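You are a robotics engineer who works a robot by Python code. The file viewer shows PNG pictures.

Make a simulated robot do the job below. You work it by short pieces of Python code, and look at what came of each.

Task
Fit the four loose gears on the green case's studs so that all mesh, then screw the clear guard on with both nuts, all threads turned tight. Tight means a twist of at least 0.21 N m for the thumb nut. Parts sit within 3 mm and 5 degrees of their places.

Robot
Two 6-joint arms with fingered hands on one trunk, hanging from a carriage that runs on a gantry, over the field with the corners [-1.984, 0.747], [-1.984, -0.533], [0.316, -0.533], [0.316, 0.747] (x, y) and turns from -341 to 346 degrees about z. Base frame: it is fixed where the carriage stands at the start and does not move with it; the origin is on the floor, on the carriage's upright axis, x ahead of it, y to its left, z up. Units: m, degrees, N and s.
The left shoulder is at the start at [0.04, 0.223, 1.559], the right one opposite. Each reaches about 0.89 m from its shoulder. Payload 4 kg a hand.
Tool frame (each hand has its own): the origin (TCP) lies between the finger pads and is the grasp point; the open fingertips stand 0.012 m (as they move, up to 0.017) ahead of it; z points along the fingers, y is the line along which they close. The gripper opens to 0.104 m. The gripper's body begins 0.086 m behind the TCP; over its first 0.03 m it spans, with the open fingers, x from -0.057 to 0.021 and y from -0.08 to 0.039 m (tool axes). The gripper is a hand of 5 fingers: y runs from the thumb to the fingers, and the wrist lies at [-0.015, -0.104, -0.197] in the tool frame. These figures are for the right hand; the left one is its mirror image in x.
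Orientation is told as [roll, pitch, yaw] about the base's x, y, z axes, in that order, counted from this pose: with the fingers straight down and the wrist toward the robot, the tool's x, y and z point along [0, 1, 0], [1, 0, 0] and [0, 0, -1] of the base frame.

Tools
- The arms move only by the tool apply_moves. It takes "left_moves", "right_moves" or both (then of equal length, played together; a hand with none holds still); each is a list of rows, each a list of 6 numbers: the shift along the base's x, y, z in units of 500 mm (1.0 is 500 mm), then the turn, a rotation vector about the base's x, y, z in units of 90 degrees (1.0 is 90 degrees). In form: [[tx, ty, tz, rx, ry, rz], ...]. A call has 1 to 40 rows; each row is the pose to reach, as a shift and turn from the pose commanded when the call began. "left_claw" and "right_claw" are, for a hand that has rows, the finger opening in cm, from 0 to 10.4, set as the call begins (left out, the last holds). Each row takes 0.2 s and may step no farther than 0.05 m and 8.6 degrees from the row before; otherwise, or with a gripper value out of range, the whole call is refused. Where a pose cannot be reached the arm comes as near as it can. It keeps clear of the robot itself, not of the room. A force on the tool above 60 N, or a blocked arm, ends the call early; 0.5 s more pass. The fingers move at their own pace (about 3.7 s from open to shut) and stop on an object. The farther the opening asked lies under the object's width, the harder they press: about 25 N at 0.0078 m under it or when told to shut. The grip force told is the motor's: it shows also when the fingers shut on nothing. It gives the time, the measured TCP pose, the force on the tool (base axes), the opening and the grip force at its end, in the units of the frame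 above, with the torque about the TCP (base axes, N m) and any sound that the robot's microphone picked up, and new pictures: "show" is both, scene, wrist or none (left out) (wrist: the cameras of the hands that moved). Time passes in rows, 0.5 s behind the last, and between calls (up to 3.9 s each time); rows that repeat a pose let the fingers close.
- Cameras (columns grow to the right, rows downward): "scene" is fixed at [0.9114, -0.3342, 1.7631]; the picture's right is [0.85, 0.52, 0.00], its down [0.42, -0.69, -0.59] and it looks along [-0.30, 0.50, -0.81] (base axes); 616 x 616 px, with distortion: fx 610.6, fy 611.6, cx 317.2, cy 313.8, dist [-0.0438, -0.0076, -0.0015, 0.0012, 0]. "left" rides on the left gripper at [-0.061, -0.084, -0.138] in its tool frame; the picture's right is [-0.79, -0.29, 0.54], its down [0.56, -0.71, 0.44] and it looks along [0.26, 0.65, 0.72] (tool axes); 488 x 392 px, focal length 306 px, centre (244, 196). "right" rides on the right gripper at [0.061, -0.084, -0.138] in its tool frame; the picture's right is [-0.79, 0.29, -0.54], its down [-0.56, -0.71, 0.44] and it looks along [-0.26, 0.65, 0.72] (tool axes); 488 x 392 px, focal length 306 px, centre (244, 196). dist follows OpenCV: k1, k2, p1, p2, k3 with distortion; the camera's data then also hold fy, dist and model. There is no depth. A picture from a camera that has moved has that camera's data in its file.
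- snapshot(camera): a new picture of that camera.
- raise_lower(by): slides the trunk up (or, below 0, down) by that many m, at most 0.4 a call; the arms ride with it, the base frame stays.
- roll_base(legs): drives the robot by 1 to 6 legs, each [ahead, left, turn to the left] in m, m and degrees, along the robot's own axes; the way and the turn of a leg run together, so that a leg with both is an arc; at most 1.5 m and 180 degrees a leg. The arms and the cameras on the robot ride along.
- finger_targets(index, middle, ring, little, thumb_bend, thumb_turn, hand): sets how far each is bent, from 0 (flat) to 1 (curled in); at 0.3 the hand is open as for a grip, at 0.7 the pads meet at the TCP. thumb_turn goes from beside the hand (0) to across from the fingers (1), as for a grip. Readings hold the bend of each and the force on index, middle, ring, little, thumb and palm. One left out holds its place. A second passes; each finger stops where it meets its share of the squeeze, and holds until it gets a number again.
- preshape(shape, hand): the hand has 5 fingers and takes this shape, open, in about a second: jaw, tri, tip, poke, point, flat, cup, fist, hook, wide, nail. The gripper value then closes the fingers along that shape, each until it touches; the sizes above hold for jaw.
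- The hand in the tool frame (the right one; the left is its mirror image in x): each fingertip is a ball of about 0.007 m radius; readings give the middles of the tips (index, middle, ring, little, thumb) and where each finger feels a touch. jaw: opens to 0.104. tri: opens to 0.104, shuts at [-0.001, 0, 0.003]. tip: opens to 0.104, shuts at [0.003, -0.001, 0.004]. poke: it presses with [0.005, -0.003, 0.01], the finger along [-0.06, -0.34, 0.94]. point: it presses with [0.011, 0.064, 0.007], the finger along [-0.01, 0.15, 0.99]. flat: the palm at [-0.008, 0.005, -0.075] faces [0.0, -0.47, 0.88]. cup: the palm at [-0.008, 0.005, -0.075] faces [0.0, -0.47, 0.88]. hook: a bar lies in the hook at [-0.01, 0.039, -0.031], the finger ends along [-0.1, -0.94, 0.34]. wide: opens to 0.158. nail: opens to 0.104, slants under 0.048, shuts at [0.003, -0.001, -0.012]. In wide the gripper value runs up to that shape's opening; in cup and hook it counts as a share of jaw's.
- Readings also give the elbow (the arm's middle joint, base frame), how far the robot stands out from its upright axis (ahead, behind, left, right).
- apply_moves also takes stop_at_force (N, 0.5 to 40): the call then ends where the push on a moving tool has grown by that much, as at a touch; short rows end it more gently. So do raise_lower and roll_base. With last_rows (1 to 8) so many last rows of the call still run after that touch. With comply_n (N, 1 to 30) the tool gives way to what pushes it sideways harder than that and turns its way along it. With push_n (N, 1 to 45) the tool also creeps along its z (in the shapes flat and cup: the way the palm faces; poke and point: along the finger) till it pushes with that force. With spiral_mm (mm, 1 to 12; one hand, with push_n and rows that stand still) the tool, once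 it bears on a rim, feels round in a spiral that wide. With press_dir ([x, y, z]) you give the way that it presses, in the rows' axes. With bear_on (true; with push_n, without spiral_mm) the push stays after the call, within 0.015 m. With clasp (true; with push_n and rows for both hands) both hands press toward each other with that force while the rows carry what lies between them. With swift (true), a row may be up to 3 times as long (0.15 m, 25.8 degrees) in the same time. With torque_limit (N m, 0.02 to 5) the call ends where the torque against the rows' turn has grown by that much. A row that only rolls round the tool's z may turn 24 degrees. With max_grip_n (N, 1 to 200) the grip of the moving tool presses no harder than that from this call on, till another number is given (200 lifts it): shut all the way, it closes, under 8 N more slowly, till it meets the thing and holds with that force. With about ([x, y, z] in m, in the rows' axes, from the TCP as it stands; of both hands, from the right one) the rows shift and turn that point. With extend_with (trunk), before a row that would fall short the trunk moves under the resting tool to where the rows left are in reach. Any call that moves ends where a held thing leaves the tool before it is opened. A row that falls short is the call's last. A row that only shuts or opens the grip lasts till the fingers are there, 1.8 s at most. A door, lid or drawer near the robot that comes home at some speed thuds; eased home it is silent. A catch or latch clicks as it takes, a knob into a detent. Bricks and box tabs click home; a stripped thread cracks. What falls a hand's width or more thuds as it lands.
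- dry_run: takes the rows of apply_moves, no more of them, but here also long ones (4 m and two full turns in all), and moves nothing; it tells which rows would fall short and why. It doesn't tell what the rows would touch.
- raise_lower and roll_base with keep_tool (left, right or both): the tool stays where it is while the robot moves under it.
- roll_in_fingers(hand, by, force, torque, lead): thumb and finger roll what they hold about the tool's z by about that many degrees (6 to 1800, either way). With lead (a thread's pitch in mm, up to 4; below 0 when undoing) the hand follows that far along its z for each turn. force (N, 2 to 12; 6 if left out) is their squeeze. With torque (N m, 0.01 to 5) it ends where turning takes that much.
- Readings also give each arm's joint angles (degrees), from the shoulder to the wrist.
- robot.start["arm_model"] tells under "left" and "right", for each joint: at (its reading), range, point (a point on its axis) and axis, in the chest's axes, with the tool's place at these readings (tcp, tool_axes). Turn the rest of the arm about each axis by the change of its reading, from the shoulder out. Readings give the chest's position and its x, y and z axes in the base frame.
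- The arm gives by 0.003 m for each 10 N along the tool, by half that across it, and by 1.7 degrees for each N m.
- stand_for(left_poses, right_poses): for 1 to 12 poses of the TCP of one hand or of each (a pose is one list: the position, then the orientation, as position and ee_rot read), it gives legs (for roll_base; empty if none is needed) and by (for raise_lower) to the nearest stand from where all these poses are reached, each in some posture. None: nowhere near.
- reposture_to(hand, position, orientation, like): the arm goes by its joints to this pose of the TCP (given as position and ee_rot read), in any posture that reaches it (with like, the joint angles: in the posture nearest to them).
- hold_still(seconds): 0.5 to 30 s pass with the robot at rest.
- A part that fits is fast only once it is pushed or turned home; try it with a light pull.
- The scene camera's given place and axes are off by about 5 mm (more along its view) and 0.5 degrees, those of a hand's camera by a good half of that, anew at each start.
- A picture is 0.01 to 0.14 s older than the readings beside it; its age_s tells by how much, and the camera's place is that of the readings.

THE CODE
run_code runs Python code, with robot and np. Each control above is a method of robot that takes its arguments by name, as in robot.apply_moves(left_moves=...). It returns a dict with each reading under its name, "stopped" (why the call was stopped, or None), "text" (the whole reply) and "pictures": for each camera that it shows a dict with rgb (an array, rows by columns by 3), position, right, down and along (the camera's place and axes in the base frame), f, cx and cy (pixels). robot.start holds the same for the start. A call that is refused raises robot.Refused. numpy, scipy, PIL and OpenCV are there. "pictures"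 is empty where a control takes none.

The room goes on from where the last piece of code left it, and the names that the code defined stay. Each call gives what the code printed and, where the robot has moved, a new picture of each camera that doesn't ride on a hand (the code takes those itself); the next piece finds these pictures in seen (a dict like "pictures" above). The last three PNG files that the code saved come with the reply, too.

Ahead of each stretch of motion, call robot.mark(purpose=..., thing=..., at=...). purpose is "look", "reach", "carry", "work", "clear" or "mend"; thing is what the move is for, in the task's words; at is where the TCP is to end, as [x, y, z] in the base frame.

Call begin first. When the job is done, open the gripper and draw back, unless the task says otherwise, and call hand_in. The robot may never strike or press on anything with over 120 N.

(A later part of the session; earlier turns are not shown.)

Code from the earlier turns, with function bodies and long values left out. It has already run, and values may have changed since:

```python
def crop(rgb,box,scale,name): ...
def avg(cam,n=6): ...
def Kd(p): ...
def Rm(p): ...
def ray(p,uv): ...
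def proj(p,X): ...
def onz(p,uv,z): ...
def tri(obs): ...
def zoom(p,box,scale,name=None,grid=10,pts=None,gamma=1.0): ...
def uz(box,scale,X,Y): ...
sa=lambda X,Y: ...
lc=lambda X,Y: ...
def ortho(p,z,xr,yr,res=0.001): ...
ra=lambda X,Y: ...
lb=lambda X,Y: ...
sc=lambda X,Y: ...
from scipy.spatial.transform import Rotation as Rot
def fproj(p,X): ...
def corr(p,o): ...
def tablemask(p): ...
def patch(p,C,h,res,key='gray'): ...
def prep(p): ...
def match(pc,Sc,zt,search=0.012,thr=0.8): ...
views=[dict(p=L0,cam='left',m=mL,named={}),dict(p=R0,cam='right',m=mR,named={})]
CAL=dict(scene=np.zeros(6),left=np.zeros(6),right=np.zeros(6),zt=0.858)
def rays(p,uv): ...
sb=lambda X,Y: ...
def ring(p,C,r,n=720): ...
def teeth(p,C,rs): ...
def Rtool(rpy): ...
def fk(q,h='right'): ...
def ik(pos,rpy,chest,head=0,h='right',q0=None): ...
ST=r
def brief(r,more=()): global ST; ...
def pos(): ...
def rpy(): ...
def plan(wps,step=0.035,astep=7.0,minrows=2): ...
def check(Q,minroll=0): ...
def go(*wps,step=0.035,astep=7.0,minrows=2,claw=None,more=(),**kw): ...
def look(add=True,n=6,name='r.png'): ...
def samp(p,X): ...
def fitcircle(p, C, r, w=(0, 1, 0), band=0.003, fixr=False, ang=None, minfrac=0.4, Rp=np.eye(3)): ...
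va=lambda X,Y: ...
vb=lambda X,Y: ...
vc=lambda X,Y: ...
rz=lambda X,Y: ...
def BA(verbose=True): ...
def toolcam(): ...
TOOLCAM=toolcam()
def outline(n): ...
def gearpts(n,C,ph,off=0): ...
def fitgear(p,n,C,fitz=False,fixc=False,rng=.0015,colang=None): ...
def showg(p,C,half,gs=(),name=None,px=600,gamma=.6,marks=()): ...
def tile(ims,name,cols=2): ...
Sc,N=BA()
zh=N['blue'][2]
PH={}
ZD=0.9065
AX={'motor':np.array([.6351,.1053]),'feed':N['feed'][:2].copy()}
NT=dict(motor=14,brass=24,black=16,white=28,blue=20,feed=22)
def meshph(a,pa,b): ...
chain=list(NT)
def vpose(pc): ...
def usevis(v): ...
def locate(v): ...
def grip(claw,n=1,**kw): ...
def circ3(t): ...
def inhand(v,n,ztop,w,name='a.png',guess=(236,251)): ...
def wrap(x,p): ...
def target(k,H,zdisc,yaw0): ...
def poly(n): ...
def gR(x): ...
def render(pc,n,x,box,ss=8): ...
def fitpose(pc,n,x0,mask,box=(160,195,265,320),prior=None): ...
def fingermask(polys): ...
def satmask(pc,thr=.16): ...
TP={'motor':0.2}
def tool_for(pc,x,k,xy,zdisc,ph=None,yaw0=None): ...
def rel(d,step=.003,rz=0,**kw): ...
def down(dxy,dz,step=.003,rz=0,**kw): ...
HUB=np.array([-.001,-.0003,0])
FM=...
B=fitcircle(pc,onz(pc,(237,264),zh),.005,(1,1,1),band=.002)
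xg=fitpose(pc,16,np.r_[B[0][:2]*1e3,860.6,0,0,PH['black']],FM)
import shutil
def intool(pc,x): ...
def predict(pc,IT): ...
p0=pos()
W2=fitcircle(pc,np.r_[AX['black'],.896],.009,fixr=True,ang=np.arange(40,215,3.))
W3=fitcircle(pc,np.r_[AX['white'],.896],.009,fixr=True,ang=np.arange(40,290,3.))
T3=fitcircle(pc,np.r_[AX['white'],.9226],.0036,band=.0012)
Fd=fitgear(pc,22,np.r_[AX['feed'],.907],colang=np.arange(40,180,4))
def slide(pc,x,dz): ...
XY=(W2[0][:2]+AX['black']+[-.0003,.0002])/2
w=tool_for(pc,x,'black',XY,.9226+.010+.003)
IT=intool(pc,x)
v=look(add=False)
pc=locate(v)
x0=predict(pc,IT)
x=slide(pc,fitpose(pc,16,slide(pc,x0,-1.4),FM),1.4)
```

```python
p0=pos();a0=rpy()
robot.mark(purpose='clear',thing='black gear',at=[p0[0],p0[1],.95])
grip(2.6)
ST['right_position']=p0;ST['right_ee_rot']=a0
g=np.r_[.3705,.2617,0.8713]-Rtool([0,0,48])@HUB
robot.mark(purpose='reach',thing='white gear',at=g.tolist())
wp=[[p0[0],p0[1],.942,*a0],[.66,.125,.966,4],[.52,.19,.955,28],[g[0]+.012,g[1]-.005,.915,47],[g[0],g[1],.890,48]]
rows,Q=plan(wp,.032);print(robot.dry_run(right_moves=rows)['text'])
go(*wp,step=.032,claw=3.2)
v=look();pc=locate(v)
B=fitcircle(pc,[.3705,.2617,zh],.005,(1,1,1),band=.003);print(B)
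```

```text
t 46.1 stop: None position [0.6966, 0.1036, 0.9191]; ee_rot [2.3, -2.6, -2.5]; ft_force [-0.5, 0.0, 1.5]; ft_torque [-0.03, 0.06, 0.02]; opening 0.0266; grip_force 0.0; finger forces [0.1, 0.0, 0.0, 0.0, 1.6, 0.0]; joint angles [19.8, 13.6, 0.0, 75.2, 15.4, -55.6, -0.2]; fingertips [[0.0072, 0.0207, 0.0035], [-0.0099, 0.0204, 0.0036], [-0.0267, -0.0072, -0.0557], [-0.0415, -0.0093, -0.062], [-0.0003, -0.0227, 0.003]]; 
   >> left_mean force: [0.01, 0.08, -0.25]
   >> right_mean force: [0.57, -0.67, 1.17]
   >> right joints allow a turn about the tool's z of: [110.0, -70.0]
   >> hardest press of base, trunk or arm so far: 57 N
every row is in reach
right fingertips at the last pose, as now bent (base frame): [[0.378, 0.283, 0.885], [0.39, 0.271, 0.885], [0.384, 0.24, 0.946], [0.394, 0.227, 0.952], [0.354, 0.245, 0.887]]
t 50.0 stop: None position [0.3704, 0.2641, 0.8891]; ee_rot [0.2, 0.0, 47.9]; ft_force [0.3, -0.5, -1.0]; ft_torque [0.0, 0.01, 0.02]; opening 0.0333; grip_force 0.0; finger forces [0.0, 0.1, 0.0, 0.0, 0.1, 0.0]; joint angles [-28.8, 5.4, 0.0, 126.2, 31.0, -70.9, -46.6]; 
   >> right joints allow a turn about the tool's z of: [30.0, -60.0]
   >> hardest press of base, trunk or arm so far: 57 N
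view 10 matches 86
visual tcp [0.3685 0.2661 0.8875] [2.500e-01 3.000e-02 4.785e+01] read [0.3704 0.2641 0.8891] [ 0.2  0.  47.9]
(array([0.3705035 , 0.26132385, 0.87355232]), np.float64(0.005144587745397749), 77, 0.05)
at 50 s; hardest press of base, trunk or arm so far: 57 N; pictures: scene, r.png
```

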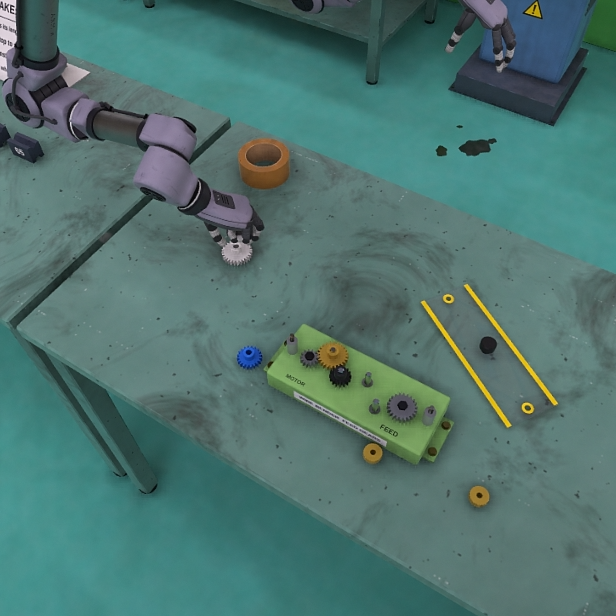

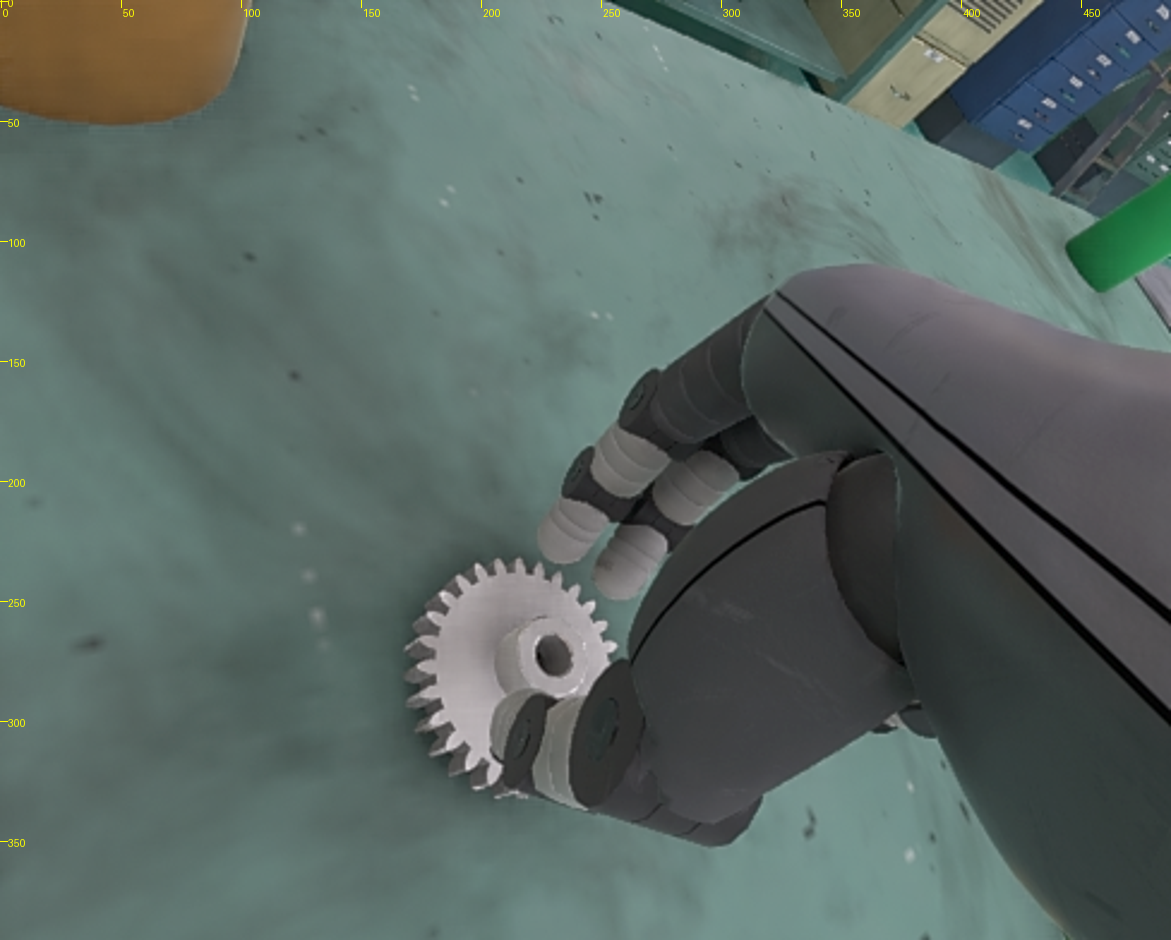

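```python
S2=prep(avg('scene',8));S2c=corr(S2,CAL['scene'])
PH['white']=fitgear(pc,28,B[0]-[0,0,.013],colang=np.arange(100,190,4))[1];print(PH['white'])
HUB=np.array([-.0012,.0003,0])
g=np.r_[B[0][:2],0.8710]-Rtool([0,0,48])@HUB
go([*g,48],step=.008)
grip(0,n=2,max_grip_n=12)
v=look(add=False);pc=locate(v);vg=v
zoom(v['p'],(160,195,265,320),9,'a.png',gamma=.8)
```

```text
11.965577166847412
t 51.0 stop: None position [0.3698, 0.2593, 0.872]; ee_rot [-0.2, 0.2, 48.0]; ft_force [0.0, 0.1, -0.2]; ft_torque [0.03, 0.0, 0.01]; opening 0.0333; grip_force 0.0; finger forces [0.0, 0.0, 0.1, 0.0, 0.0, 0.0]; joint angles [-28.6, 6.1, 0.0, 123.2, 31.7, -68.1, -48.0]; 
   >> right joints allow a turn about the tool's z of: [30.0, -70.0]
   >> hardest press of base, trunk or arm so far: 57 N
t 52.9 stop: None position [0.3697, 0.2594, 0.8721]; ee_rot [-0.2, 0.2, 48.0]; ft_force [-0.8, -1.0, -0.4]; ft_torque [-0.03, 0.01, 0.0]; opening 0.0126; grip_force 12.1; finger forces [4.5, 5.9, 0.1, 0.1, 9.8, 0.0]; joint angles [-28.6, 6.1, 0.0, 123.3, 31.7, -68.1, -48.0]; fingertips [[0.0057, 0.0096, 0.0043], [-0.0101, 0.0124, 0.0037], [-0.0257, -0.0072, -0.062], [-0.042, -0.0099, -0.067], [0.0, -0.0158, 0.003]]; 
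   >> left_mean force: [0.0, -0.1, -0.19]
   >> right_mean force: [-0.05, 0.03, 0.01]
   >> right joints allow a turn about the tool's z of: [30.0, -70.0]
   >> hardest press of base, trunk or arm so far: 57 N
view - matches 90
visual tcp [0.3696 0.2611 0.872 ] [-0.3   0.17 47.83] read [0.3697 0.2594 0.8721] [-0.2  0.2 48. ]
at 53 s; hardest press of base, trunk or arm so far: 57 N; pictures: scene, r.png, a.png
```

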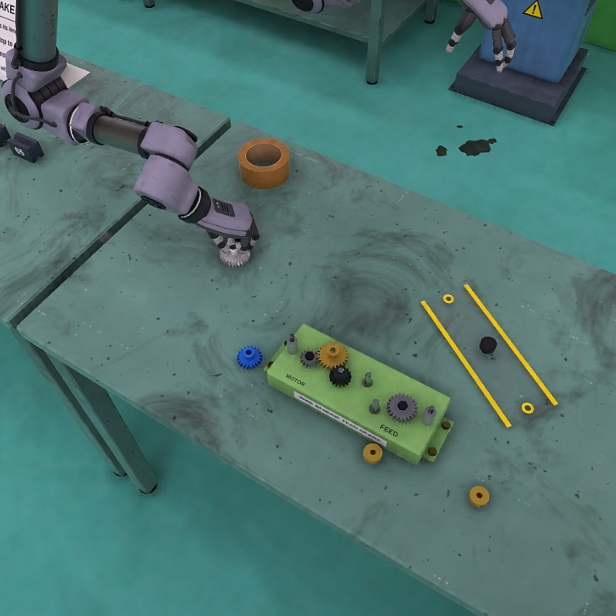

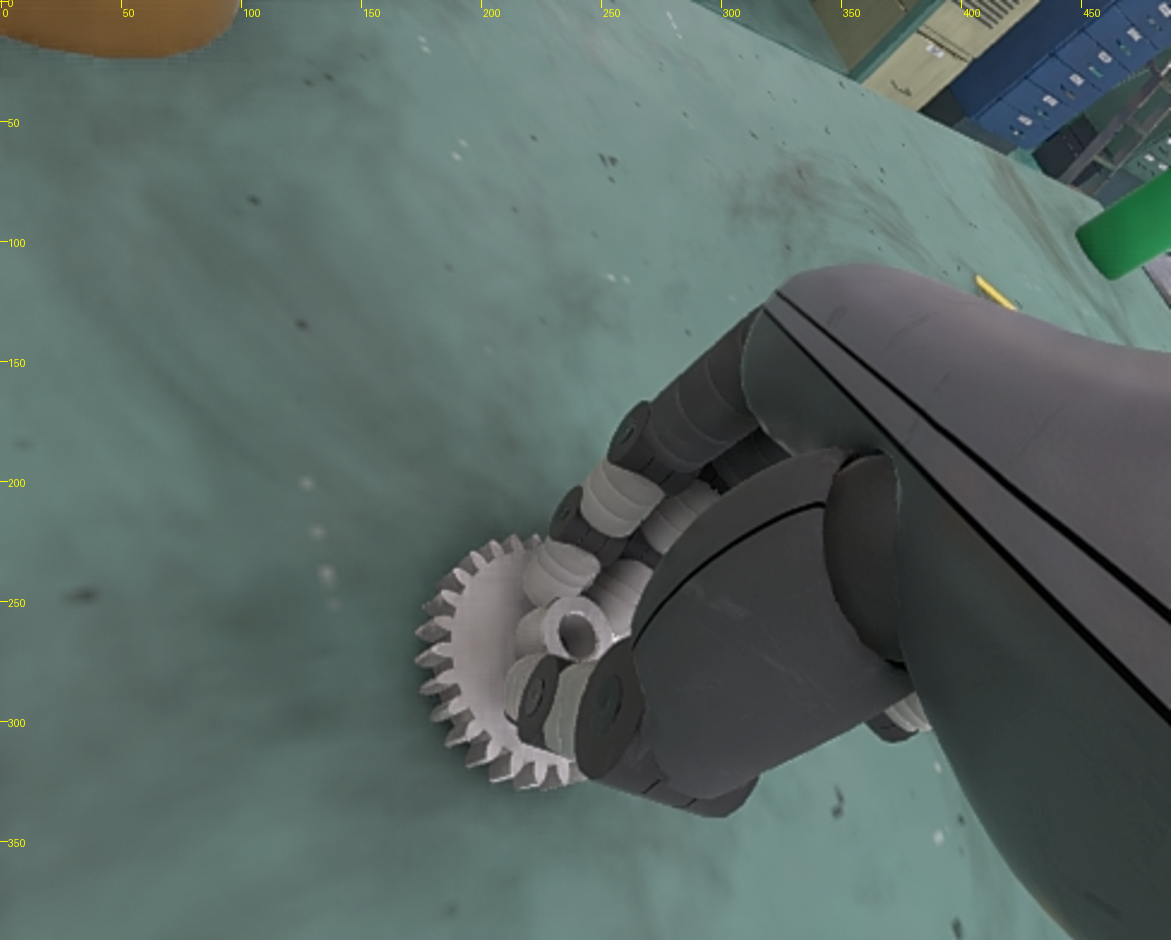

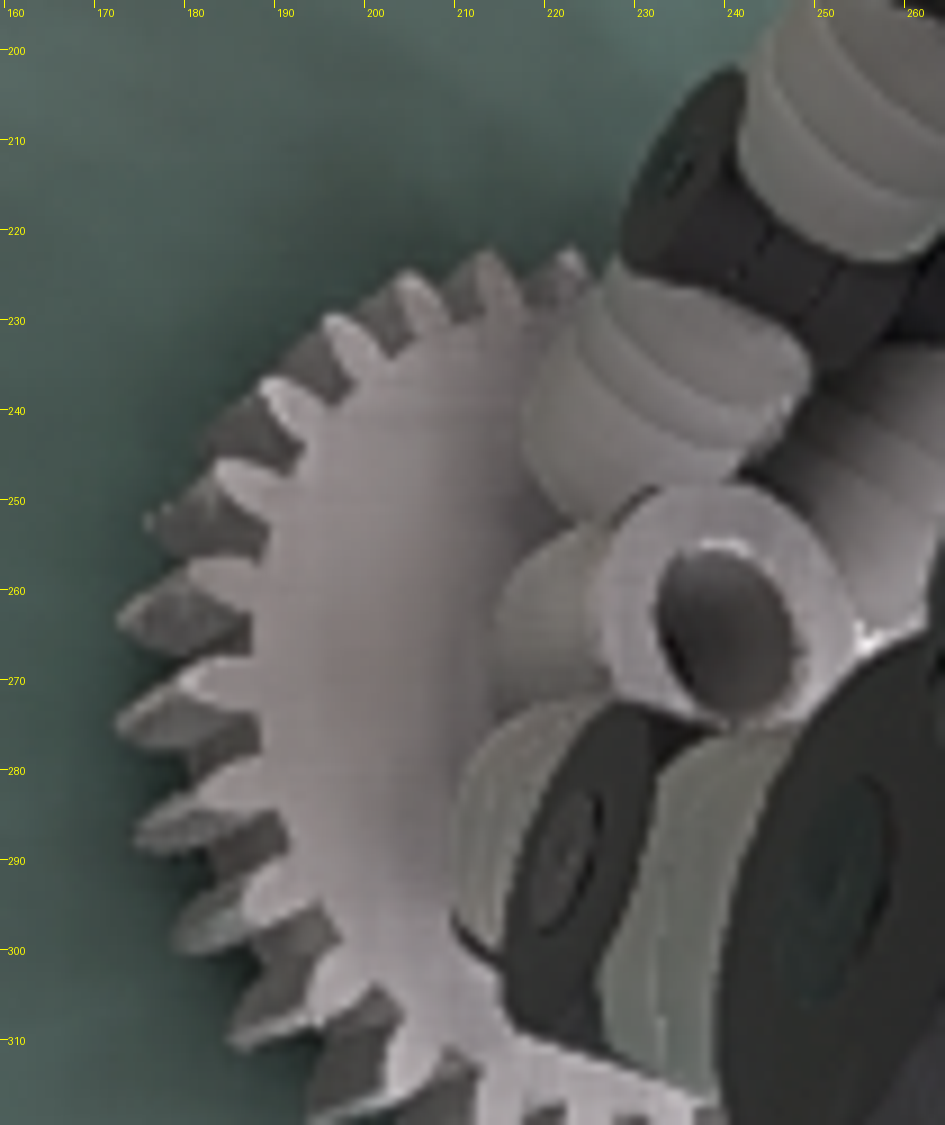

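```python
FM=fingermask([[(207,290),(209,277),(214,272),(228,270),(238,274),(247,273),(254,267),(250,256),(243,249),(228,251),(221,254),(215,247),(216,236),(226,220),(230,190),(280,190),(280,340),(245,330),(235,317),(213,310),(209,299)]])
BOX=(155,200,265,340)
B=fitcircle(pc,onz(pc,(240,264),zh),.005,(1,1,1),band=.002);print(B)
c_,ph,_=fitgear(pc,28,B[0]-[0,0,.013],colang=np.arange(110,190,4));print(c_,ph)
xg=fitpose(pc,28,np.r_[c_*1e3,0,0,ph],FM,BOX)
IT=intool(pc,xg);print(IT[0],circ3(v['p']['tips'][[0,1,4]]))
assert abs(xg[2]-860.6)<2.5 and np.hypot(*xg[3:5])<6
TP['black']=4.8;TP['white']=meshph('black',4.8,'white');print(TP['white'],meshph('blue',meshph('feed',12.5,'blue'),'white'))
w=tool_for(pc,xg,'white',AX['white'],.9226+.010+.010,yaw0=10);print(w)
robot.mark(purpose='carry',thing='white gear',at=[w[0],w[1],w[2]-.036])
p0=pos()
go([p0[0]+.002,p0[1],.895,48],[.45,.235,.94,40],[.66,.155,.967,17],w,step=.032,more=('fingertips',))
v=look();pc=locate(v)
x0=predict(pc,IT);print(x0.round(1));x=fitpose(pc,28,x0,FM,BOX)
Kk=fitgear(pc,16,np.r_[AX['black'],ZD],colang=np.arange(70,200,4));print(Kk)
showg(pc,Kk[0],.03,[(16,Kk[0],Kk[1])],'b.png',gamma=.45)
```

```text
(array([0.36907461, 0.25744244, 0.87355232]), np.float64(0.005075926525904237), 66, 0.05)
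[0.3690617  0.25718936 0.86055232] 12.37870630382988
pose [ 3.6882e+02  2.5741e+02  8.6149e+02  2.5000e-01 -2.8000e-01  1.3170e+01] cost 1948.2 n 4939 it 5
[-0.00186887 -0.00321765  0.01048376] (array([-0.00441001, -0.00147078]), np.float64(0.01499248557599813))
12.361286684811429 11.365553364715701
[ 0.73943524  0.12119464  0.95304444 -0.25523101  0.5417986   8.44828727]
t 56.8 stop: None position [0.7392, 0.1173, 0.9541]; ee_rot [-0.1, 0.4, 9.1]; ft_force [-0.1, -0.3, -0.2]; ft_torque [-0.02, 0.01, 0.03]; opening 0.0127; grip_force 11.6; finger forces [4.4, 6.5, 0.0, 0.0, 10.2, 0.0]; joint angles [31.4, 12.2, 0.0, 66.1, 19.3, -62.3, -14.9]; fingertips [[0.0057, 0.0096, 0.0043], [-0.0102, 0.0122, 0.0031], [-0.0269, -0.0046, -0.0657], [-0.0433, -0.0069, -0.0702], [0.0, -0.0158, 0.003]]; 
   >> right joints allow a turn about the tool's z of: [100.0, -40.0]
   >> hardest press of base, trunk or arm so far: 57 N
view 11 matches 55
visual tcp [0.7396 0.1186 0.9528] [-0.13  0.26  9.06] read [0.7392 0.1173 0.9541] [-0.1  0.4  9.1]
[ 7.367e+02  1.163e+02  9.423e+02  2.000e-01 -3.000e-01 -2.560e+01]
pose [ 7.3672e+02  1.1617e+02  9.4225e+02  1.6000e-01 -5.5000e-01 -2.5350e+01] cost 2232.5 n 4930 it 3
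(array([0.69637186, 0.10240845, 0.9065    ]), np.float64(10.665650433173116), np.float64(0.09))
at 57 s; hardest press of base, trunk or arm so far: 57 N; pictures: scene, r.png, a.png, b.png
```

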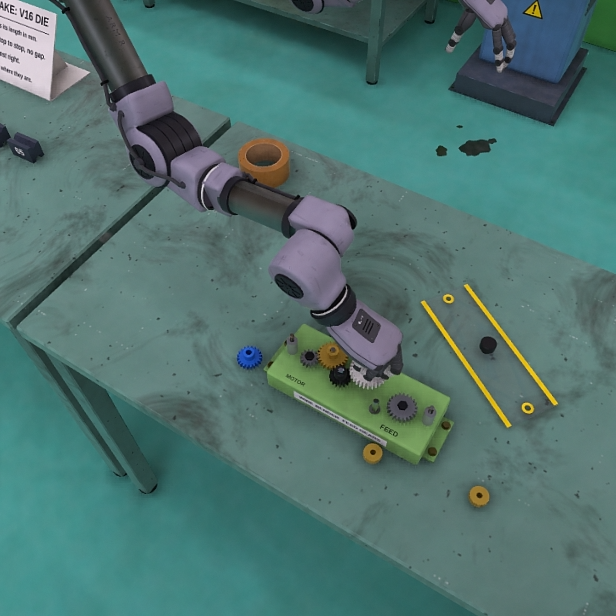

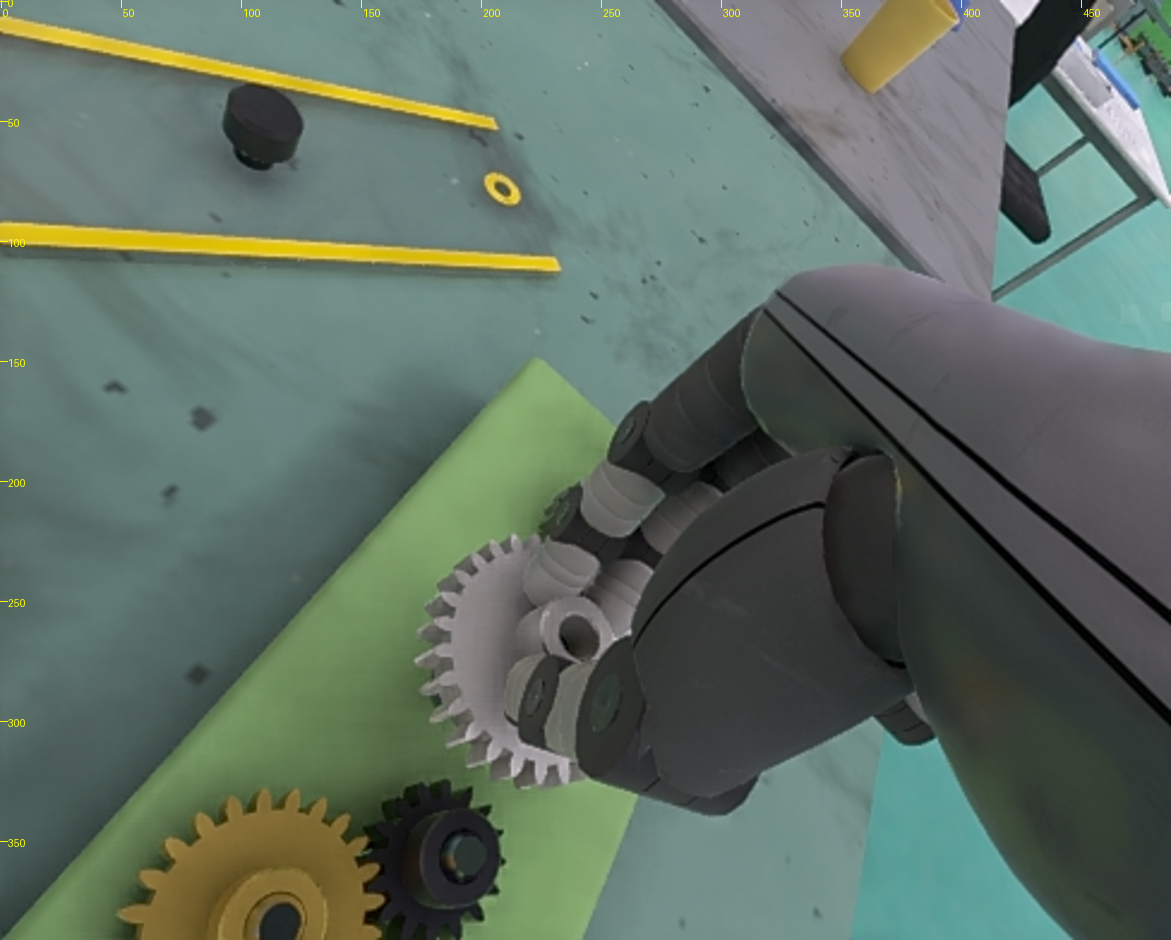

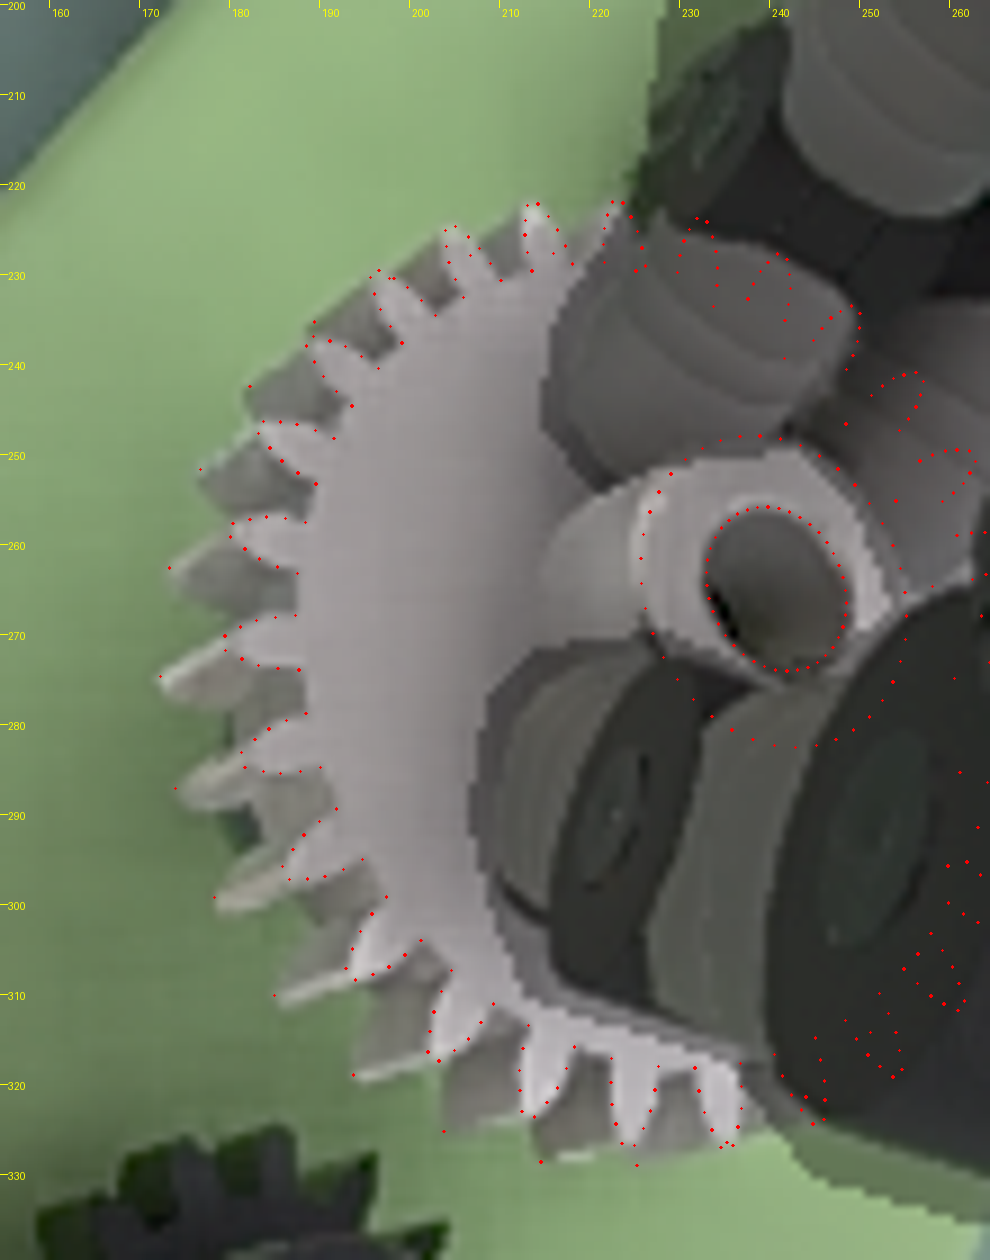

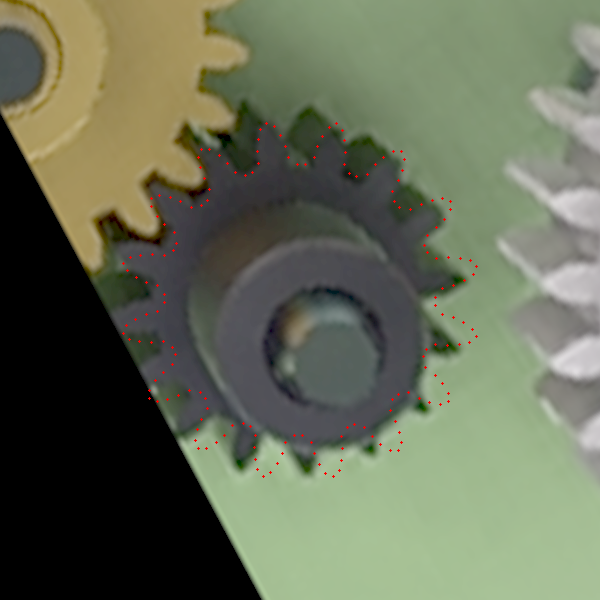

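```python
Kk=fitgear(pc,16,np.r_[AX['black'],ZD],fixc=True,colang=np.arange(70,200,4));print(Kk)
print(fitcircle(pc,np.r_[AX['black'],.9226],.0037,w=(-1,-1,-1),band=.001),AX['black'])
TP['white']=meshph('black',7.0,'white');print(TP['white'])
x=slide(pc,x,-.7);IT=intool(pc,x);XY=np.array([.7363,.11885])
w=tool_for(pc,x,'white',XY,.9226+.010+.003);print(w)
go(w,step=.005,astep=2)
v=look(add=False,name=None);pc=locate(v)
x=predict(pc,IT);print(x.round(2).tolist(),x[5]%(360/28))
print(fitcircle(pc,np.r_[AX['black'],.9226],.0037,w=(-1,-1,-1),band=.001),AX['black'])
showg(pc,np.r_[AX['black'],ZD],.04,[(16,np.r_[AX['black'],ZD],7.0),(24,np.r_[AX['brass']+[-.0003,.0001],ZD],10.1)],'b.png',gamma=.45,px=900)
```

```text
(array([0.69504928, 0.10218828, 0.9065    ]), np.float64(7.803252888049396), np.float64(0.077))
(array([0.69484577, 0.10305045, 0.9226    ]), np.float64(0.004245600698244836), 60, 0.1) [0.69504928 0.10218828]
11.104143827668562
[ 0.73897739  0.12149678  0.94681058 -0.20442069  0.83558355  6.94706341]
t 57.6 stop: None position [0.7395, 0.1209, 0.947]; ee_rot [-0.4, 1.4, 6.7]; ft_force [0.7, -0.8, 0.0]; ft_torque [-0.01, 0.0, 0.03]; opening 0.0126; grip_force 12.1; finger forces [4.2, 6.5, 0.0, 0.1, 10.0, 0.0]; joint angles [31.6, 11.1, 0.0, 64.7, 16.1, -61.6, -12.1]; 
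   >> right joints allow a turn about the tool's z of: [90.0, -40.0]
   >> hardest press of base, trunk or arm so far: 57 N
view - matches 52
visual tcp [0.7391 0.1215 0.9459] [-0.55  1.2   6.72] read [0.7395 0.1209 0.947 ] [-0.4  1.4  6.7]
[736.35, 118.81, 934.67, -0.39, 0.32, -27.69] 10.88544866195793
(array([0.69498863, 0.10308052, 0.9226    ]), np.float64(0.00435330984037234), 55, 0.1) [0.69504928 0.10218828]
at 58 s; hardest press of base, trunk or arm so far: 57 N; pictures: scene, b.png
```

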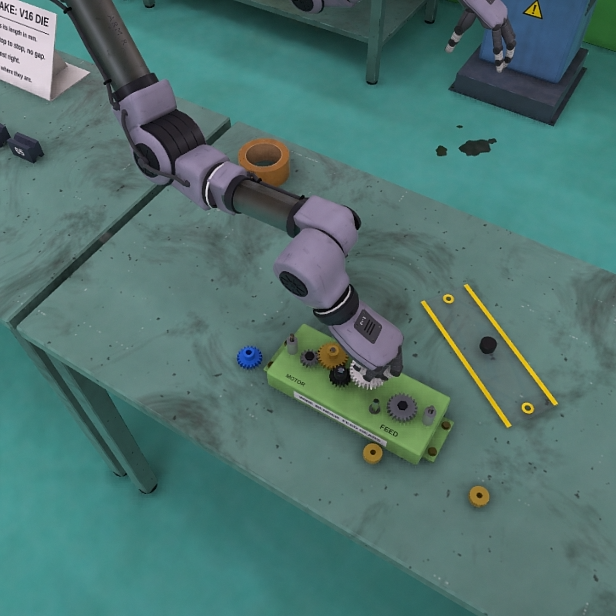

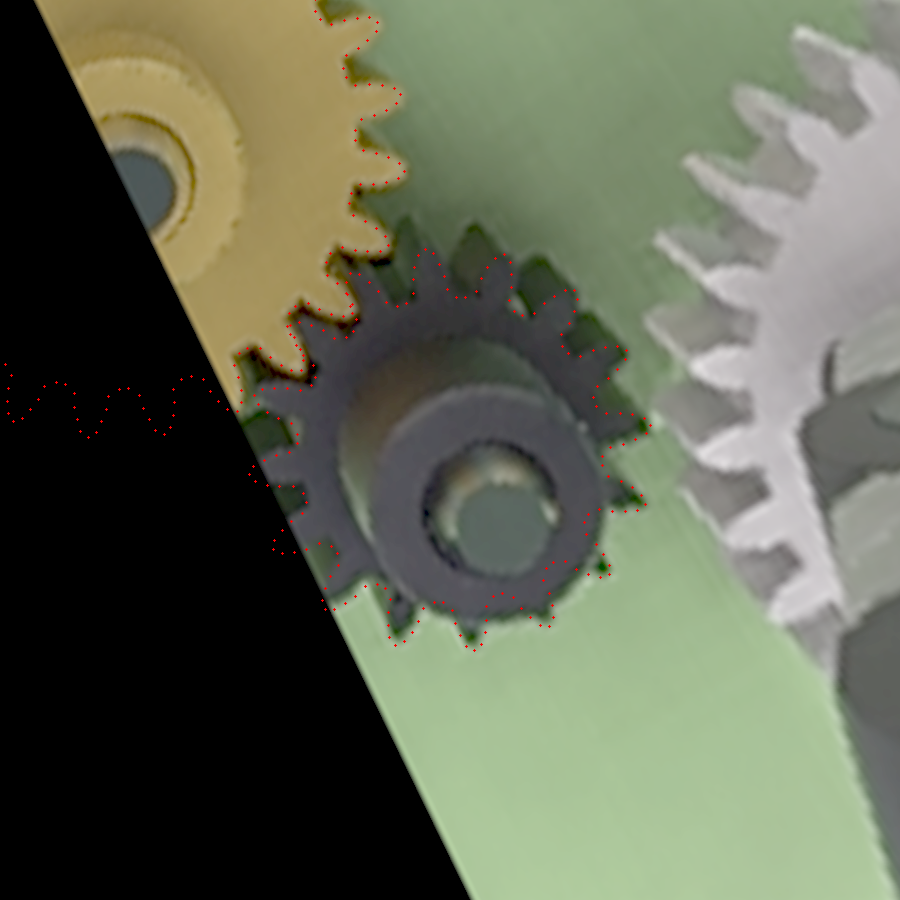

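```python
down([-.0001,.0001],.0312,rz=0.2,stop_at_force=5)
v=look(add=False);pc=locate(v)
x0=predict(pc,IT);print(x0.round(1).tolist());x=fitpose(pc,28,x0,FM,BOX);print(x[5]%(360/28))
```

```text
t 60.3 stop: None position [0.7407, 0.1219, 0.9189]; ee_rot [-0.5, 1.2, 6.9]; ft_force [-3.1, -1.3, 2.9]; ft_torque [0.04, 0.01, -0.05]; opening 0.0135; grip_force 11.9; finger forces [4.7, 5.3, 0.1, 0.1, 11.4, 0.1]; joint angles [32.3, 10.4, 0.0, 58.6, 16.4, -56.2, -13.8]; fingertips [[0.0061, 0.0082, 0.0042], [-0.0094, 0.011, 0.003], [-0.0269, -0.0046, -0.0657], [-0.0433, -0.0069, -0.0702], [0.0003, -0.0159, 0.0024]]; 
   >> right joints allow a turn about the tool's z of: [80.0, -40.0]
   >> hardest press of base, trunk or arm so far: 57 N
view - matches 49
visual tcp [0.7399 0.1218 0.9173] [-0.54  1.18  6.74] read [0.7407 0.1219 0.9189] [-0.5  1.2  6.9]
[737.1, 119.1, 906.1, -0.4, 0.3, -27.7]
pose [ 7.3598e+02  1.1906e+02  9.0755e+02 -2.8000e-01  1.0000e+00 -2.8650e+01] cost 3254.3 n 4869 it 5
9.922133682383059
at 60 s; hardest press of base, trunk or arm so far: 57 N; pictures: scene, r.png, a.png
```

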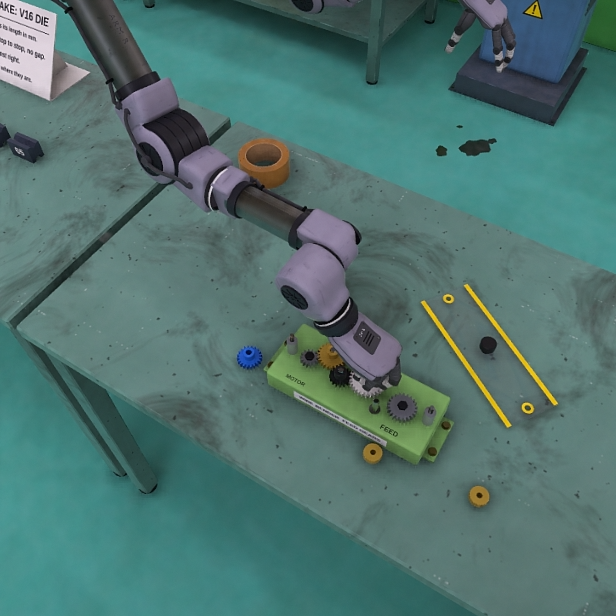

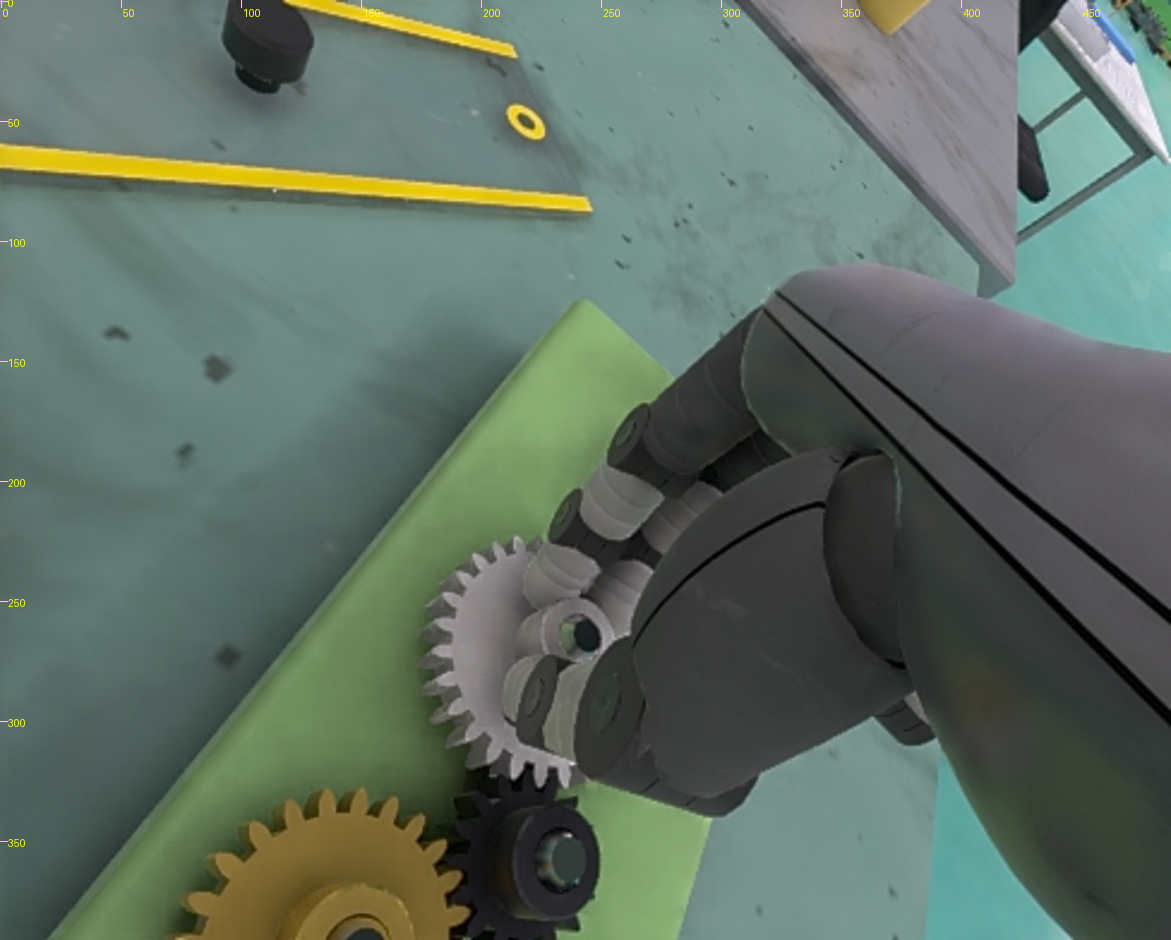

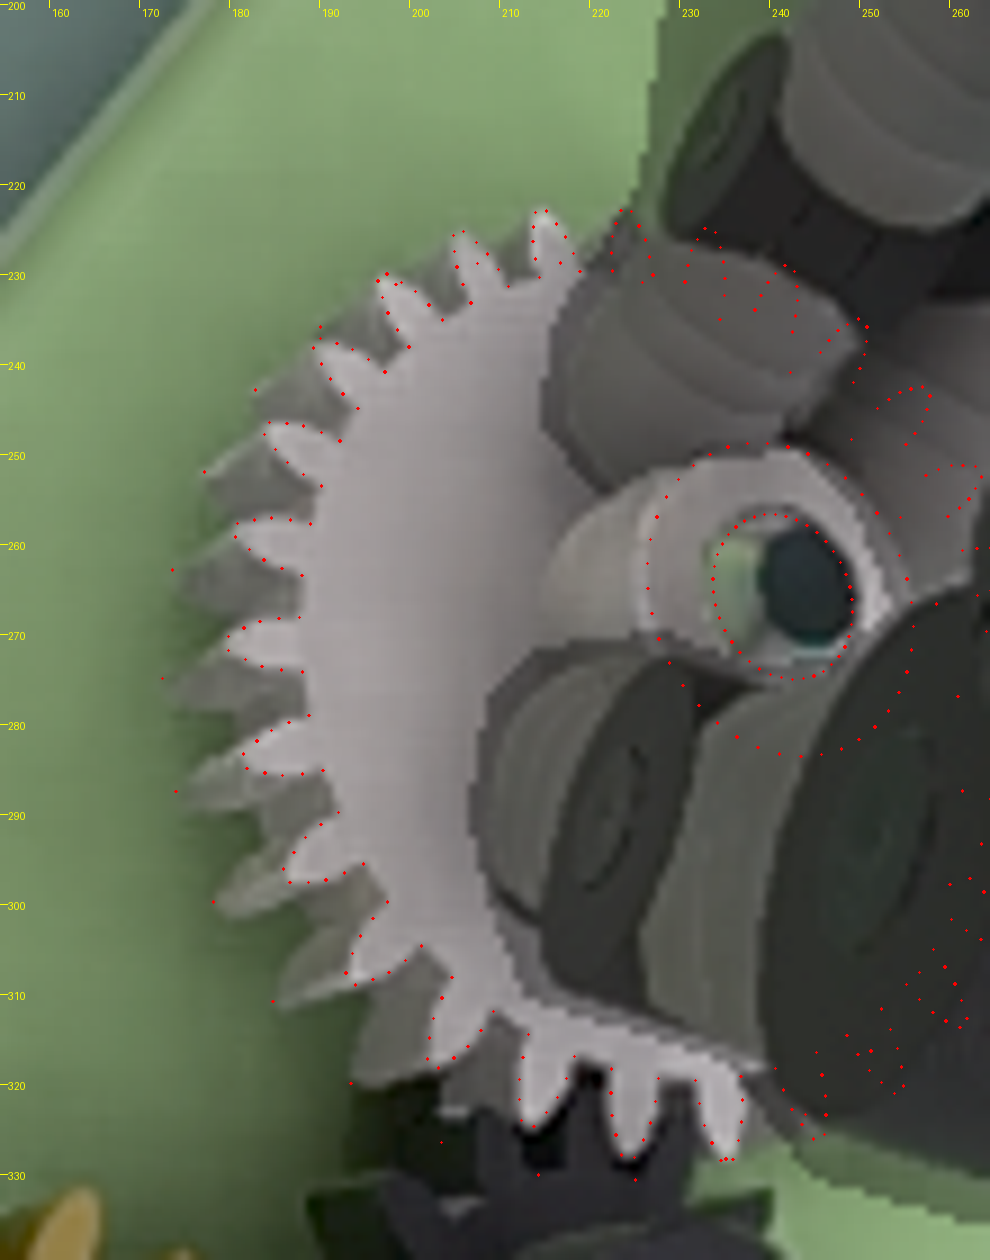

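```python
tc=corr(TOOLCAM,CAL['right'])
for uv,xx in(((265,165),.018),((240,196),.016)):
    o,d=ray(tc,uv);print((o+d*(xx-o[0])/d[0]).round(4))
p3=views[3]['pc'];print([onz(p3,rz(*q),z).round(4) for q,z in(((108,322),.895),((412,540),.895),((98,450),.855),((302,587),.855))])
p0=pos();a0=rpy()
robot.mark(purpose='clear',thing='white gear',at=[p0[0],p0[1],.95])
grip(2.8)
ST['right_position']=p0;ST['right_ee_rot']=a0
g=np.r_[.5303,.0764,0.8713]-Rtool([0,0,10])@HUB
robot.mark(purpose='reach',thing='blue gear',at=g.tolist())
go([p0[0],p0[1],.94,*a0],[.70,.098,.965,3],[.64,.068,.967,3],step=.032,claw=3.1)
v=look();pc=locate(v)
for k in('brass','white','feed'):print(k,fitgear(pc,NT[k],np.r_[AX[k],ZD+.0004],colang=np.arange(70,200,4)),AX[k])
W4=fitcircle(pc,np.r_[AX['blue'],.896],.009,fixr=True,ang=np.arange(40,290,3.));print(W4,AX['blue'])
print(fitcircle(pc,np.r_[AX['blue'],.9226],.0037,band=.0012))
```

```text
[ 0.018   0.0384 -0.0336]
[ 0.016   0.0312 -0.0092]
[array([0.5836, 0.1631, 0.895 ]), array([0.5849, 0.0504, 0.895 ]), array([0.5659, 0.1481, 0.855 ]), array([0.567 , 0.0688, 0.855 ])]
t 62.6 stop: None position [0.7406, 0.1219, 0.9191]; ee_rot [-0.5, 1.2, 6.9]; ft_force [0.2, 0.4, -0.1]; ft_torque [0.01, 0.03, 0.01]; opening 0.0303; grip_force 0.1; finger forces [0.2, 0.0, 0.1, 0.0, 0.0, 0.0]; joint angles [32.2, 10.5, 0.0, 58.8, 16.4, -56.3, -13.8]; fingertips [[0.0069, 0.021, 0.0043], [-0.0101, 0.021, 0.0028], [-0.0255, -0.0072, -0.0563], [-0.043, -0.0084, -0.0626], [0.0001, -0.0221, 0.0015]]; 
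   >> left_mean force: [-0.06, -0.09, 0.28]
   >> right_mean force: [-0.32, -0.11, 0.47]
   >> right joints allow a turn about the tool's z of: [80.0, -40.0]
   >> hardest press of base, trunk or arm so far: 57 N
t 64.3 stop: None position [0.6385, 0.0671, 0.9664]; ee_rot [0.2, -0.2, 3.2]; ft_force [0.0, -0.9, -0.1]; ft_torque [0.02, 0.01, 0.01]; opening 0.0327; grip_force 0.0; finger forces [0.0, 0.0, 0.0, 0.0, 0.0, 0.1]; joint angles [11.5, 23.7, 0.0, 92.9, 24.9, -67.0, -1.2]; 
   >> right joints allow a turn about the tool's z of: [150.0, -100.0]
   >> hardest press of base, trunk or arm so far: 57 N
view 12 matches 52
visual tcp [0.6379 0.0676 0.9661] [ 0.11 -0.17  3.16] read [0.6385 0.0671 0.9664] [ 0.2 -0.2  3.2]
brass (array([0.66491833, 0.12918929, 0.9069    ]), np.float64(9.586313820875619), np.float64(0.503)) [0.66539511 0.12908692]
white (array([0.73622786, 0.11870274, 0.9069    ]), np.float64(10.519862915144344), np.float64(0.588)) [0.7364361  0.11881262]
feed (array([0.80563713, 0.10408108, 0.9069    ]), np.float64(12.532226769378497), np.float64(0.374)) [0.80552032 0.10397555]
(array([0.76803307, 0.08294586, 0.896     ]), 0.009, 56, 0.2) [0.76873081 0.08290999]
(array([0.76916379, 0.08254617, 0.9226    ]), np.float64(0.0035580932043975176), 53, 0.16)
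at 64 s; hardest press of base, trunk or arm so far: 57 N; pictures: scene, r.png
```

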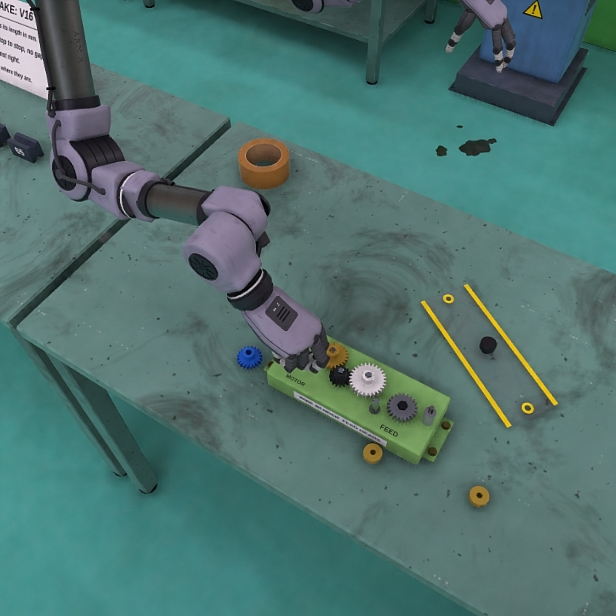

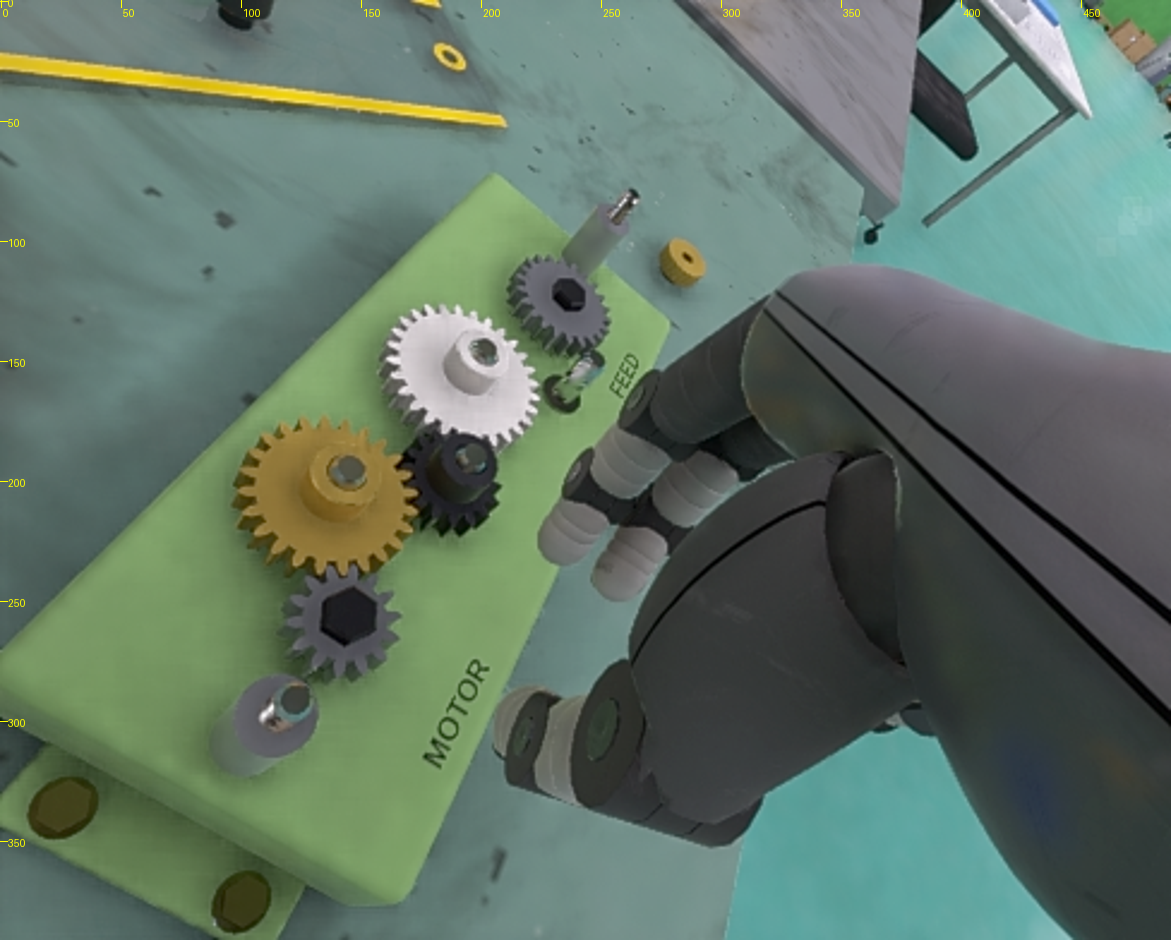

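```python
v12=v
tile([showg(pc,np.r_[N['p1top'][:2],.9253],.016,px=500,gamma=.8,marks=[N['p1top'],np.r_[N['p1top'][:2],.9253]]),showg(pc,N['p2sh'],.025,px=500,gamma=.8,marks=[N['p2top'],N['p2sh']])],'b.png')
print(fitcircle(pc,np.r_[N['p1top'][:2],.9253],.008,w=(0,1,-1),ang=np.arange(-170,20,3.)))
print(fitcircle(pc,np.r_[N['p1top'][:2],.895],.008,w=(0,1,-1),ang=np.arange(80,210,3.)))
print('blue phases',meshph('white',10.5,'blue'),meshph('feed',12.5,'blue'))
go([.56,.068,.955,7],[g[0]+.002,g[1]-.001,.92,10],[g[0],g[1],.889,10],step=.03)
v=look();pc=locate(v)
B=fitcircle(pc,[.5303,.0764,zh],.005,(0,0,1),band=.003);print(B)
assert np.linalg.norm(B[0][:2]-[.5303,.0764])<.002 and B[2]>50
HUB=np.array([-.0012,.0008,0])
g=np.r_[B[0][:2],0.8707]-Rtool([0,0,10])@HUB
go([*g,10],step=.008)
grip(0,n=2,max_grip_n=12)
v=look(add=False);pc=locate(v);vg=v
zoom(v['p'],(160,195,265,320),9,'a.png',gamma=.7)
```

```text
(array([0.59970481, 0.10806456, 0.9253    ]), np.float64(0.009209021804182491), 49, 0.05)
(array([0.59962647, 0.10792675, 0.895     ]), np.float64(0.008943990666989612), 44, 0.0)
blue phases 5.031944641695247 3.8201699310932042
t 66.1 stop: None position [0.5304, 0.0786, 0.8894]; ee_rot [0.2, 0.1, 9.8]; ft_force [0.8, 0.1, 0.3]; ft_torque [0.0, 0.01, 0.01]; opening 0.0327; grip_force 0.0; finger forces [0.0, 0.1, 0.0, 0.1, 0.1, 0.0]; joint angles [-9.1, 27.5, 0.0, 101.0, 30.4, -53.8, -4.9]; 
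   >> right joints allow a turn about the tool's z of: [160.0, -120.0]
   >> hardest press of base, trunk or arm so far: 57 N
view 13 matches 29
visual tcp [0.5307 0.0784 0.8876] [ 0.3  -0.04  9.8 ] read [0.5304 0.0786 0.8894] [0.2 0.1 9.8]
(array([0.53010735, 0.07654871, 0.87355232]), np.float64(0.0051106101045025575), 82, 0.11)
t 67.1 stop: None position [0.53, 0.0757, 0.8704]; ee_rot [-0.2, 0.4, 10.2]; ft_force [0.4, -0.4, 0.1]; ft_torque [0.01, 0.02, 0.04]; opening 0.0328; grip_force 0.1; finger forces [0.0, 0.4, 0.1, 0.1, 0.1, 0.1]; joint angles [-8.6, 26.1, 0.0, 98.1, 30.1, -52.1, -7.4]; 
   >> right joints allow a turn about the tool's z of: [180.0, -150.0]
   >> hardest press of base, trunk or arm so far: 57 N
t 69.0 stop: None position [0.5301, 0.0754, 0.8706]; ee_rot [-0.2, 0.4, 10.2]; ft_force [-0.3, 0.4, 0.7]; ft_torque [-0.02, 0.0, 0.04]; opening 0.0181; grip_force 11.5; finger forces [1.7, 7.4, 0.0, 0.0, 9.2, 0.0]; joint angles [-8.7, 26.2, 0.0, 98.1, 30.0, -52.2, -7.4]; fingertips [[0.0072, 0.0146, 0.0023], [-0.01, 0.0132, 0.0045], [-0.0266, -0.007, -0.0618], [-0.0415, -0.0087, -0.0668], [0.001, -0.013, 0.0016]]; 
   >> left_mean force: [-0.06, 0.02, -0.13]
   >> right_mean force: [0.02, 0.14, 0.36]
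   >> right joints allow a turn about the tool's z of: [180.0, -150.0]
   >> hardest press of base, trunk or arm so far: 57 N
view - matches 23
visual tcp [0.529  0.0765 0.8711] [-0.18  0.29 10.16] read [0.5301 0.0754 0.8706] [-0.2  0.4 10.2]
at 69 s; hardest press of base, trunk or arm so far: 57 N; pictures: scene, b.png, r.png, a.png
```

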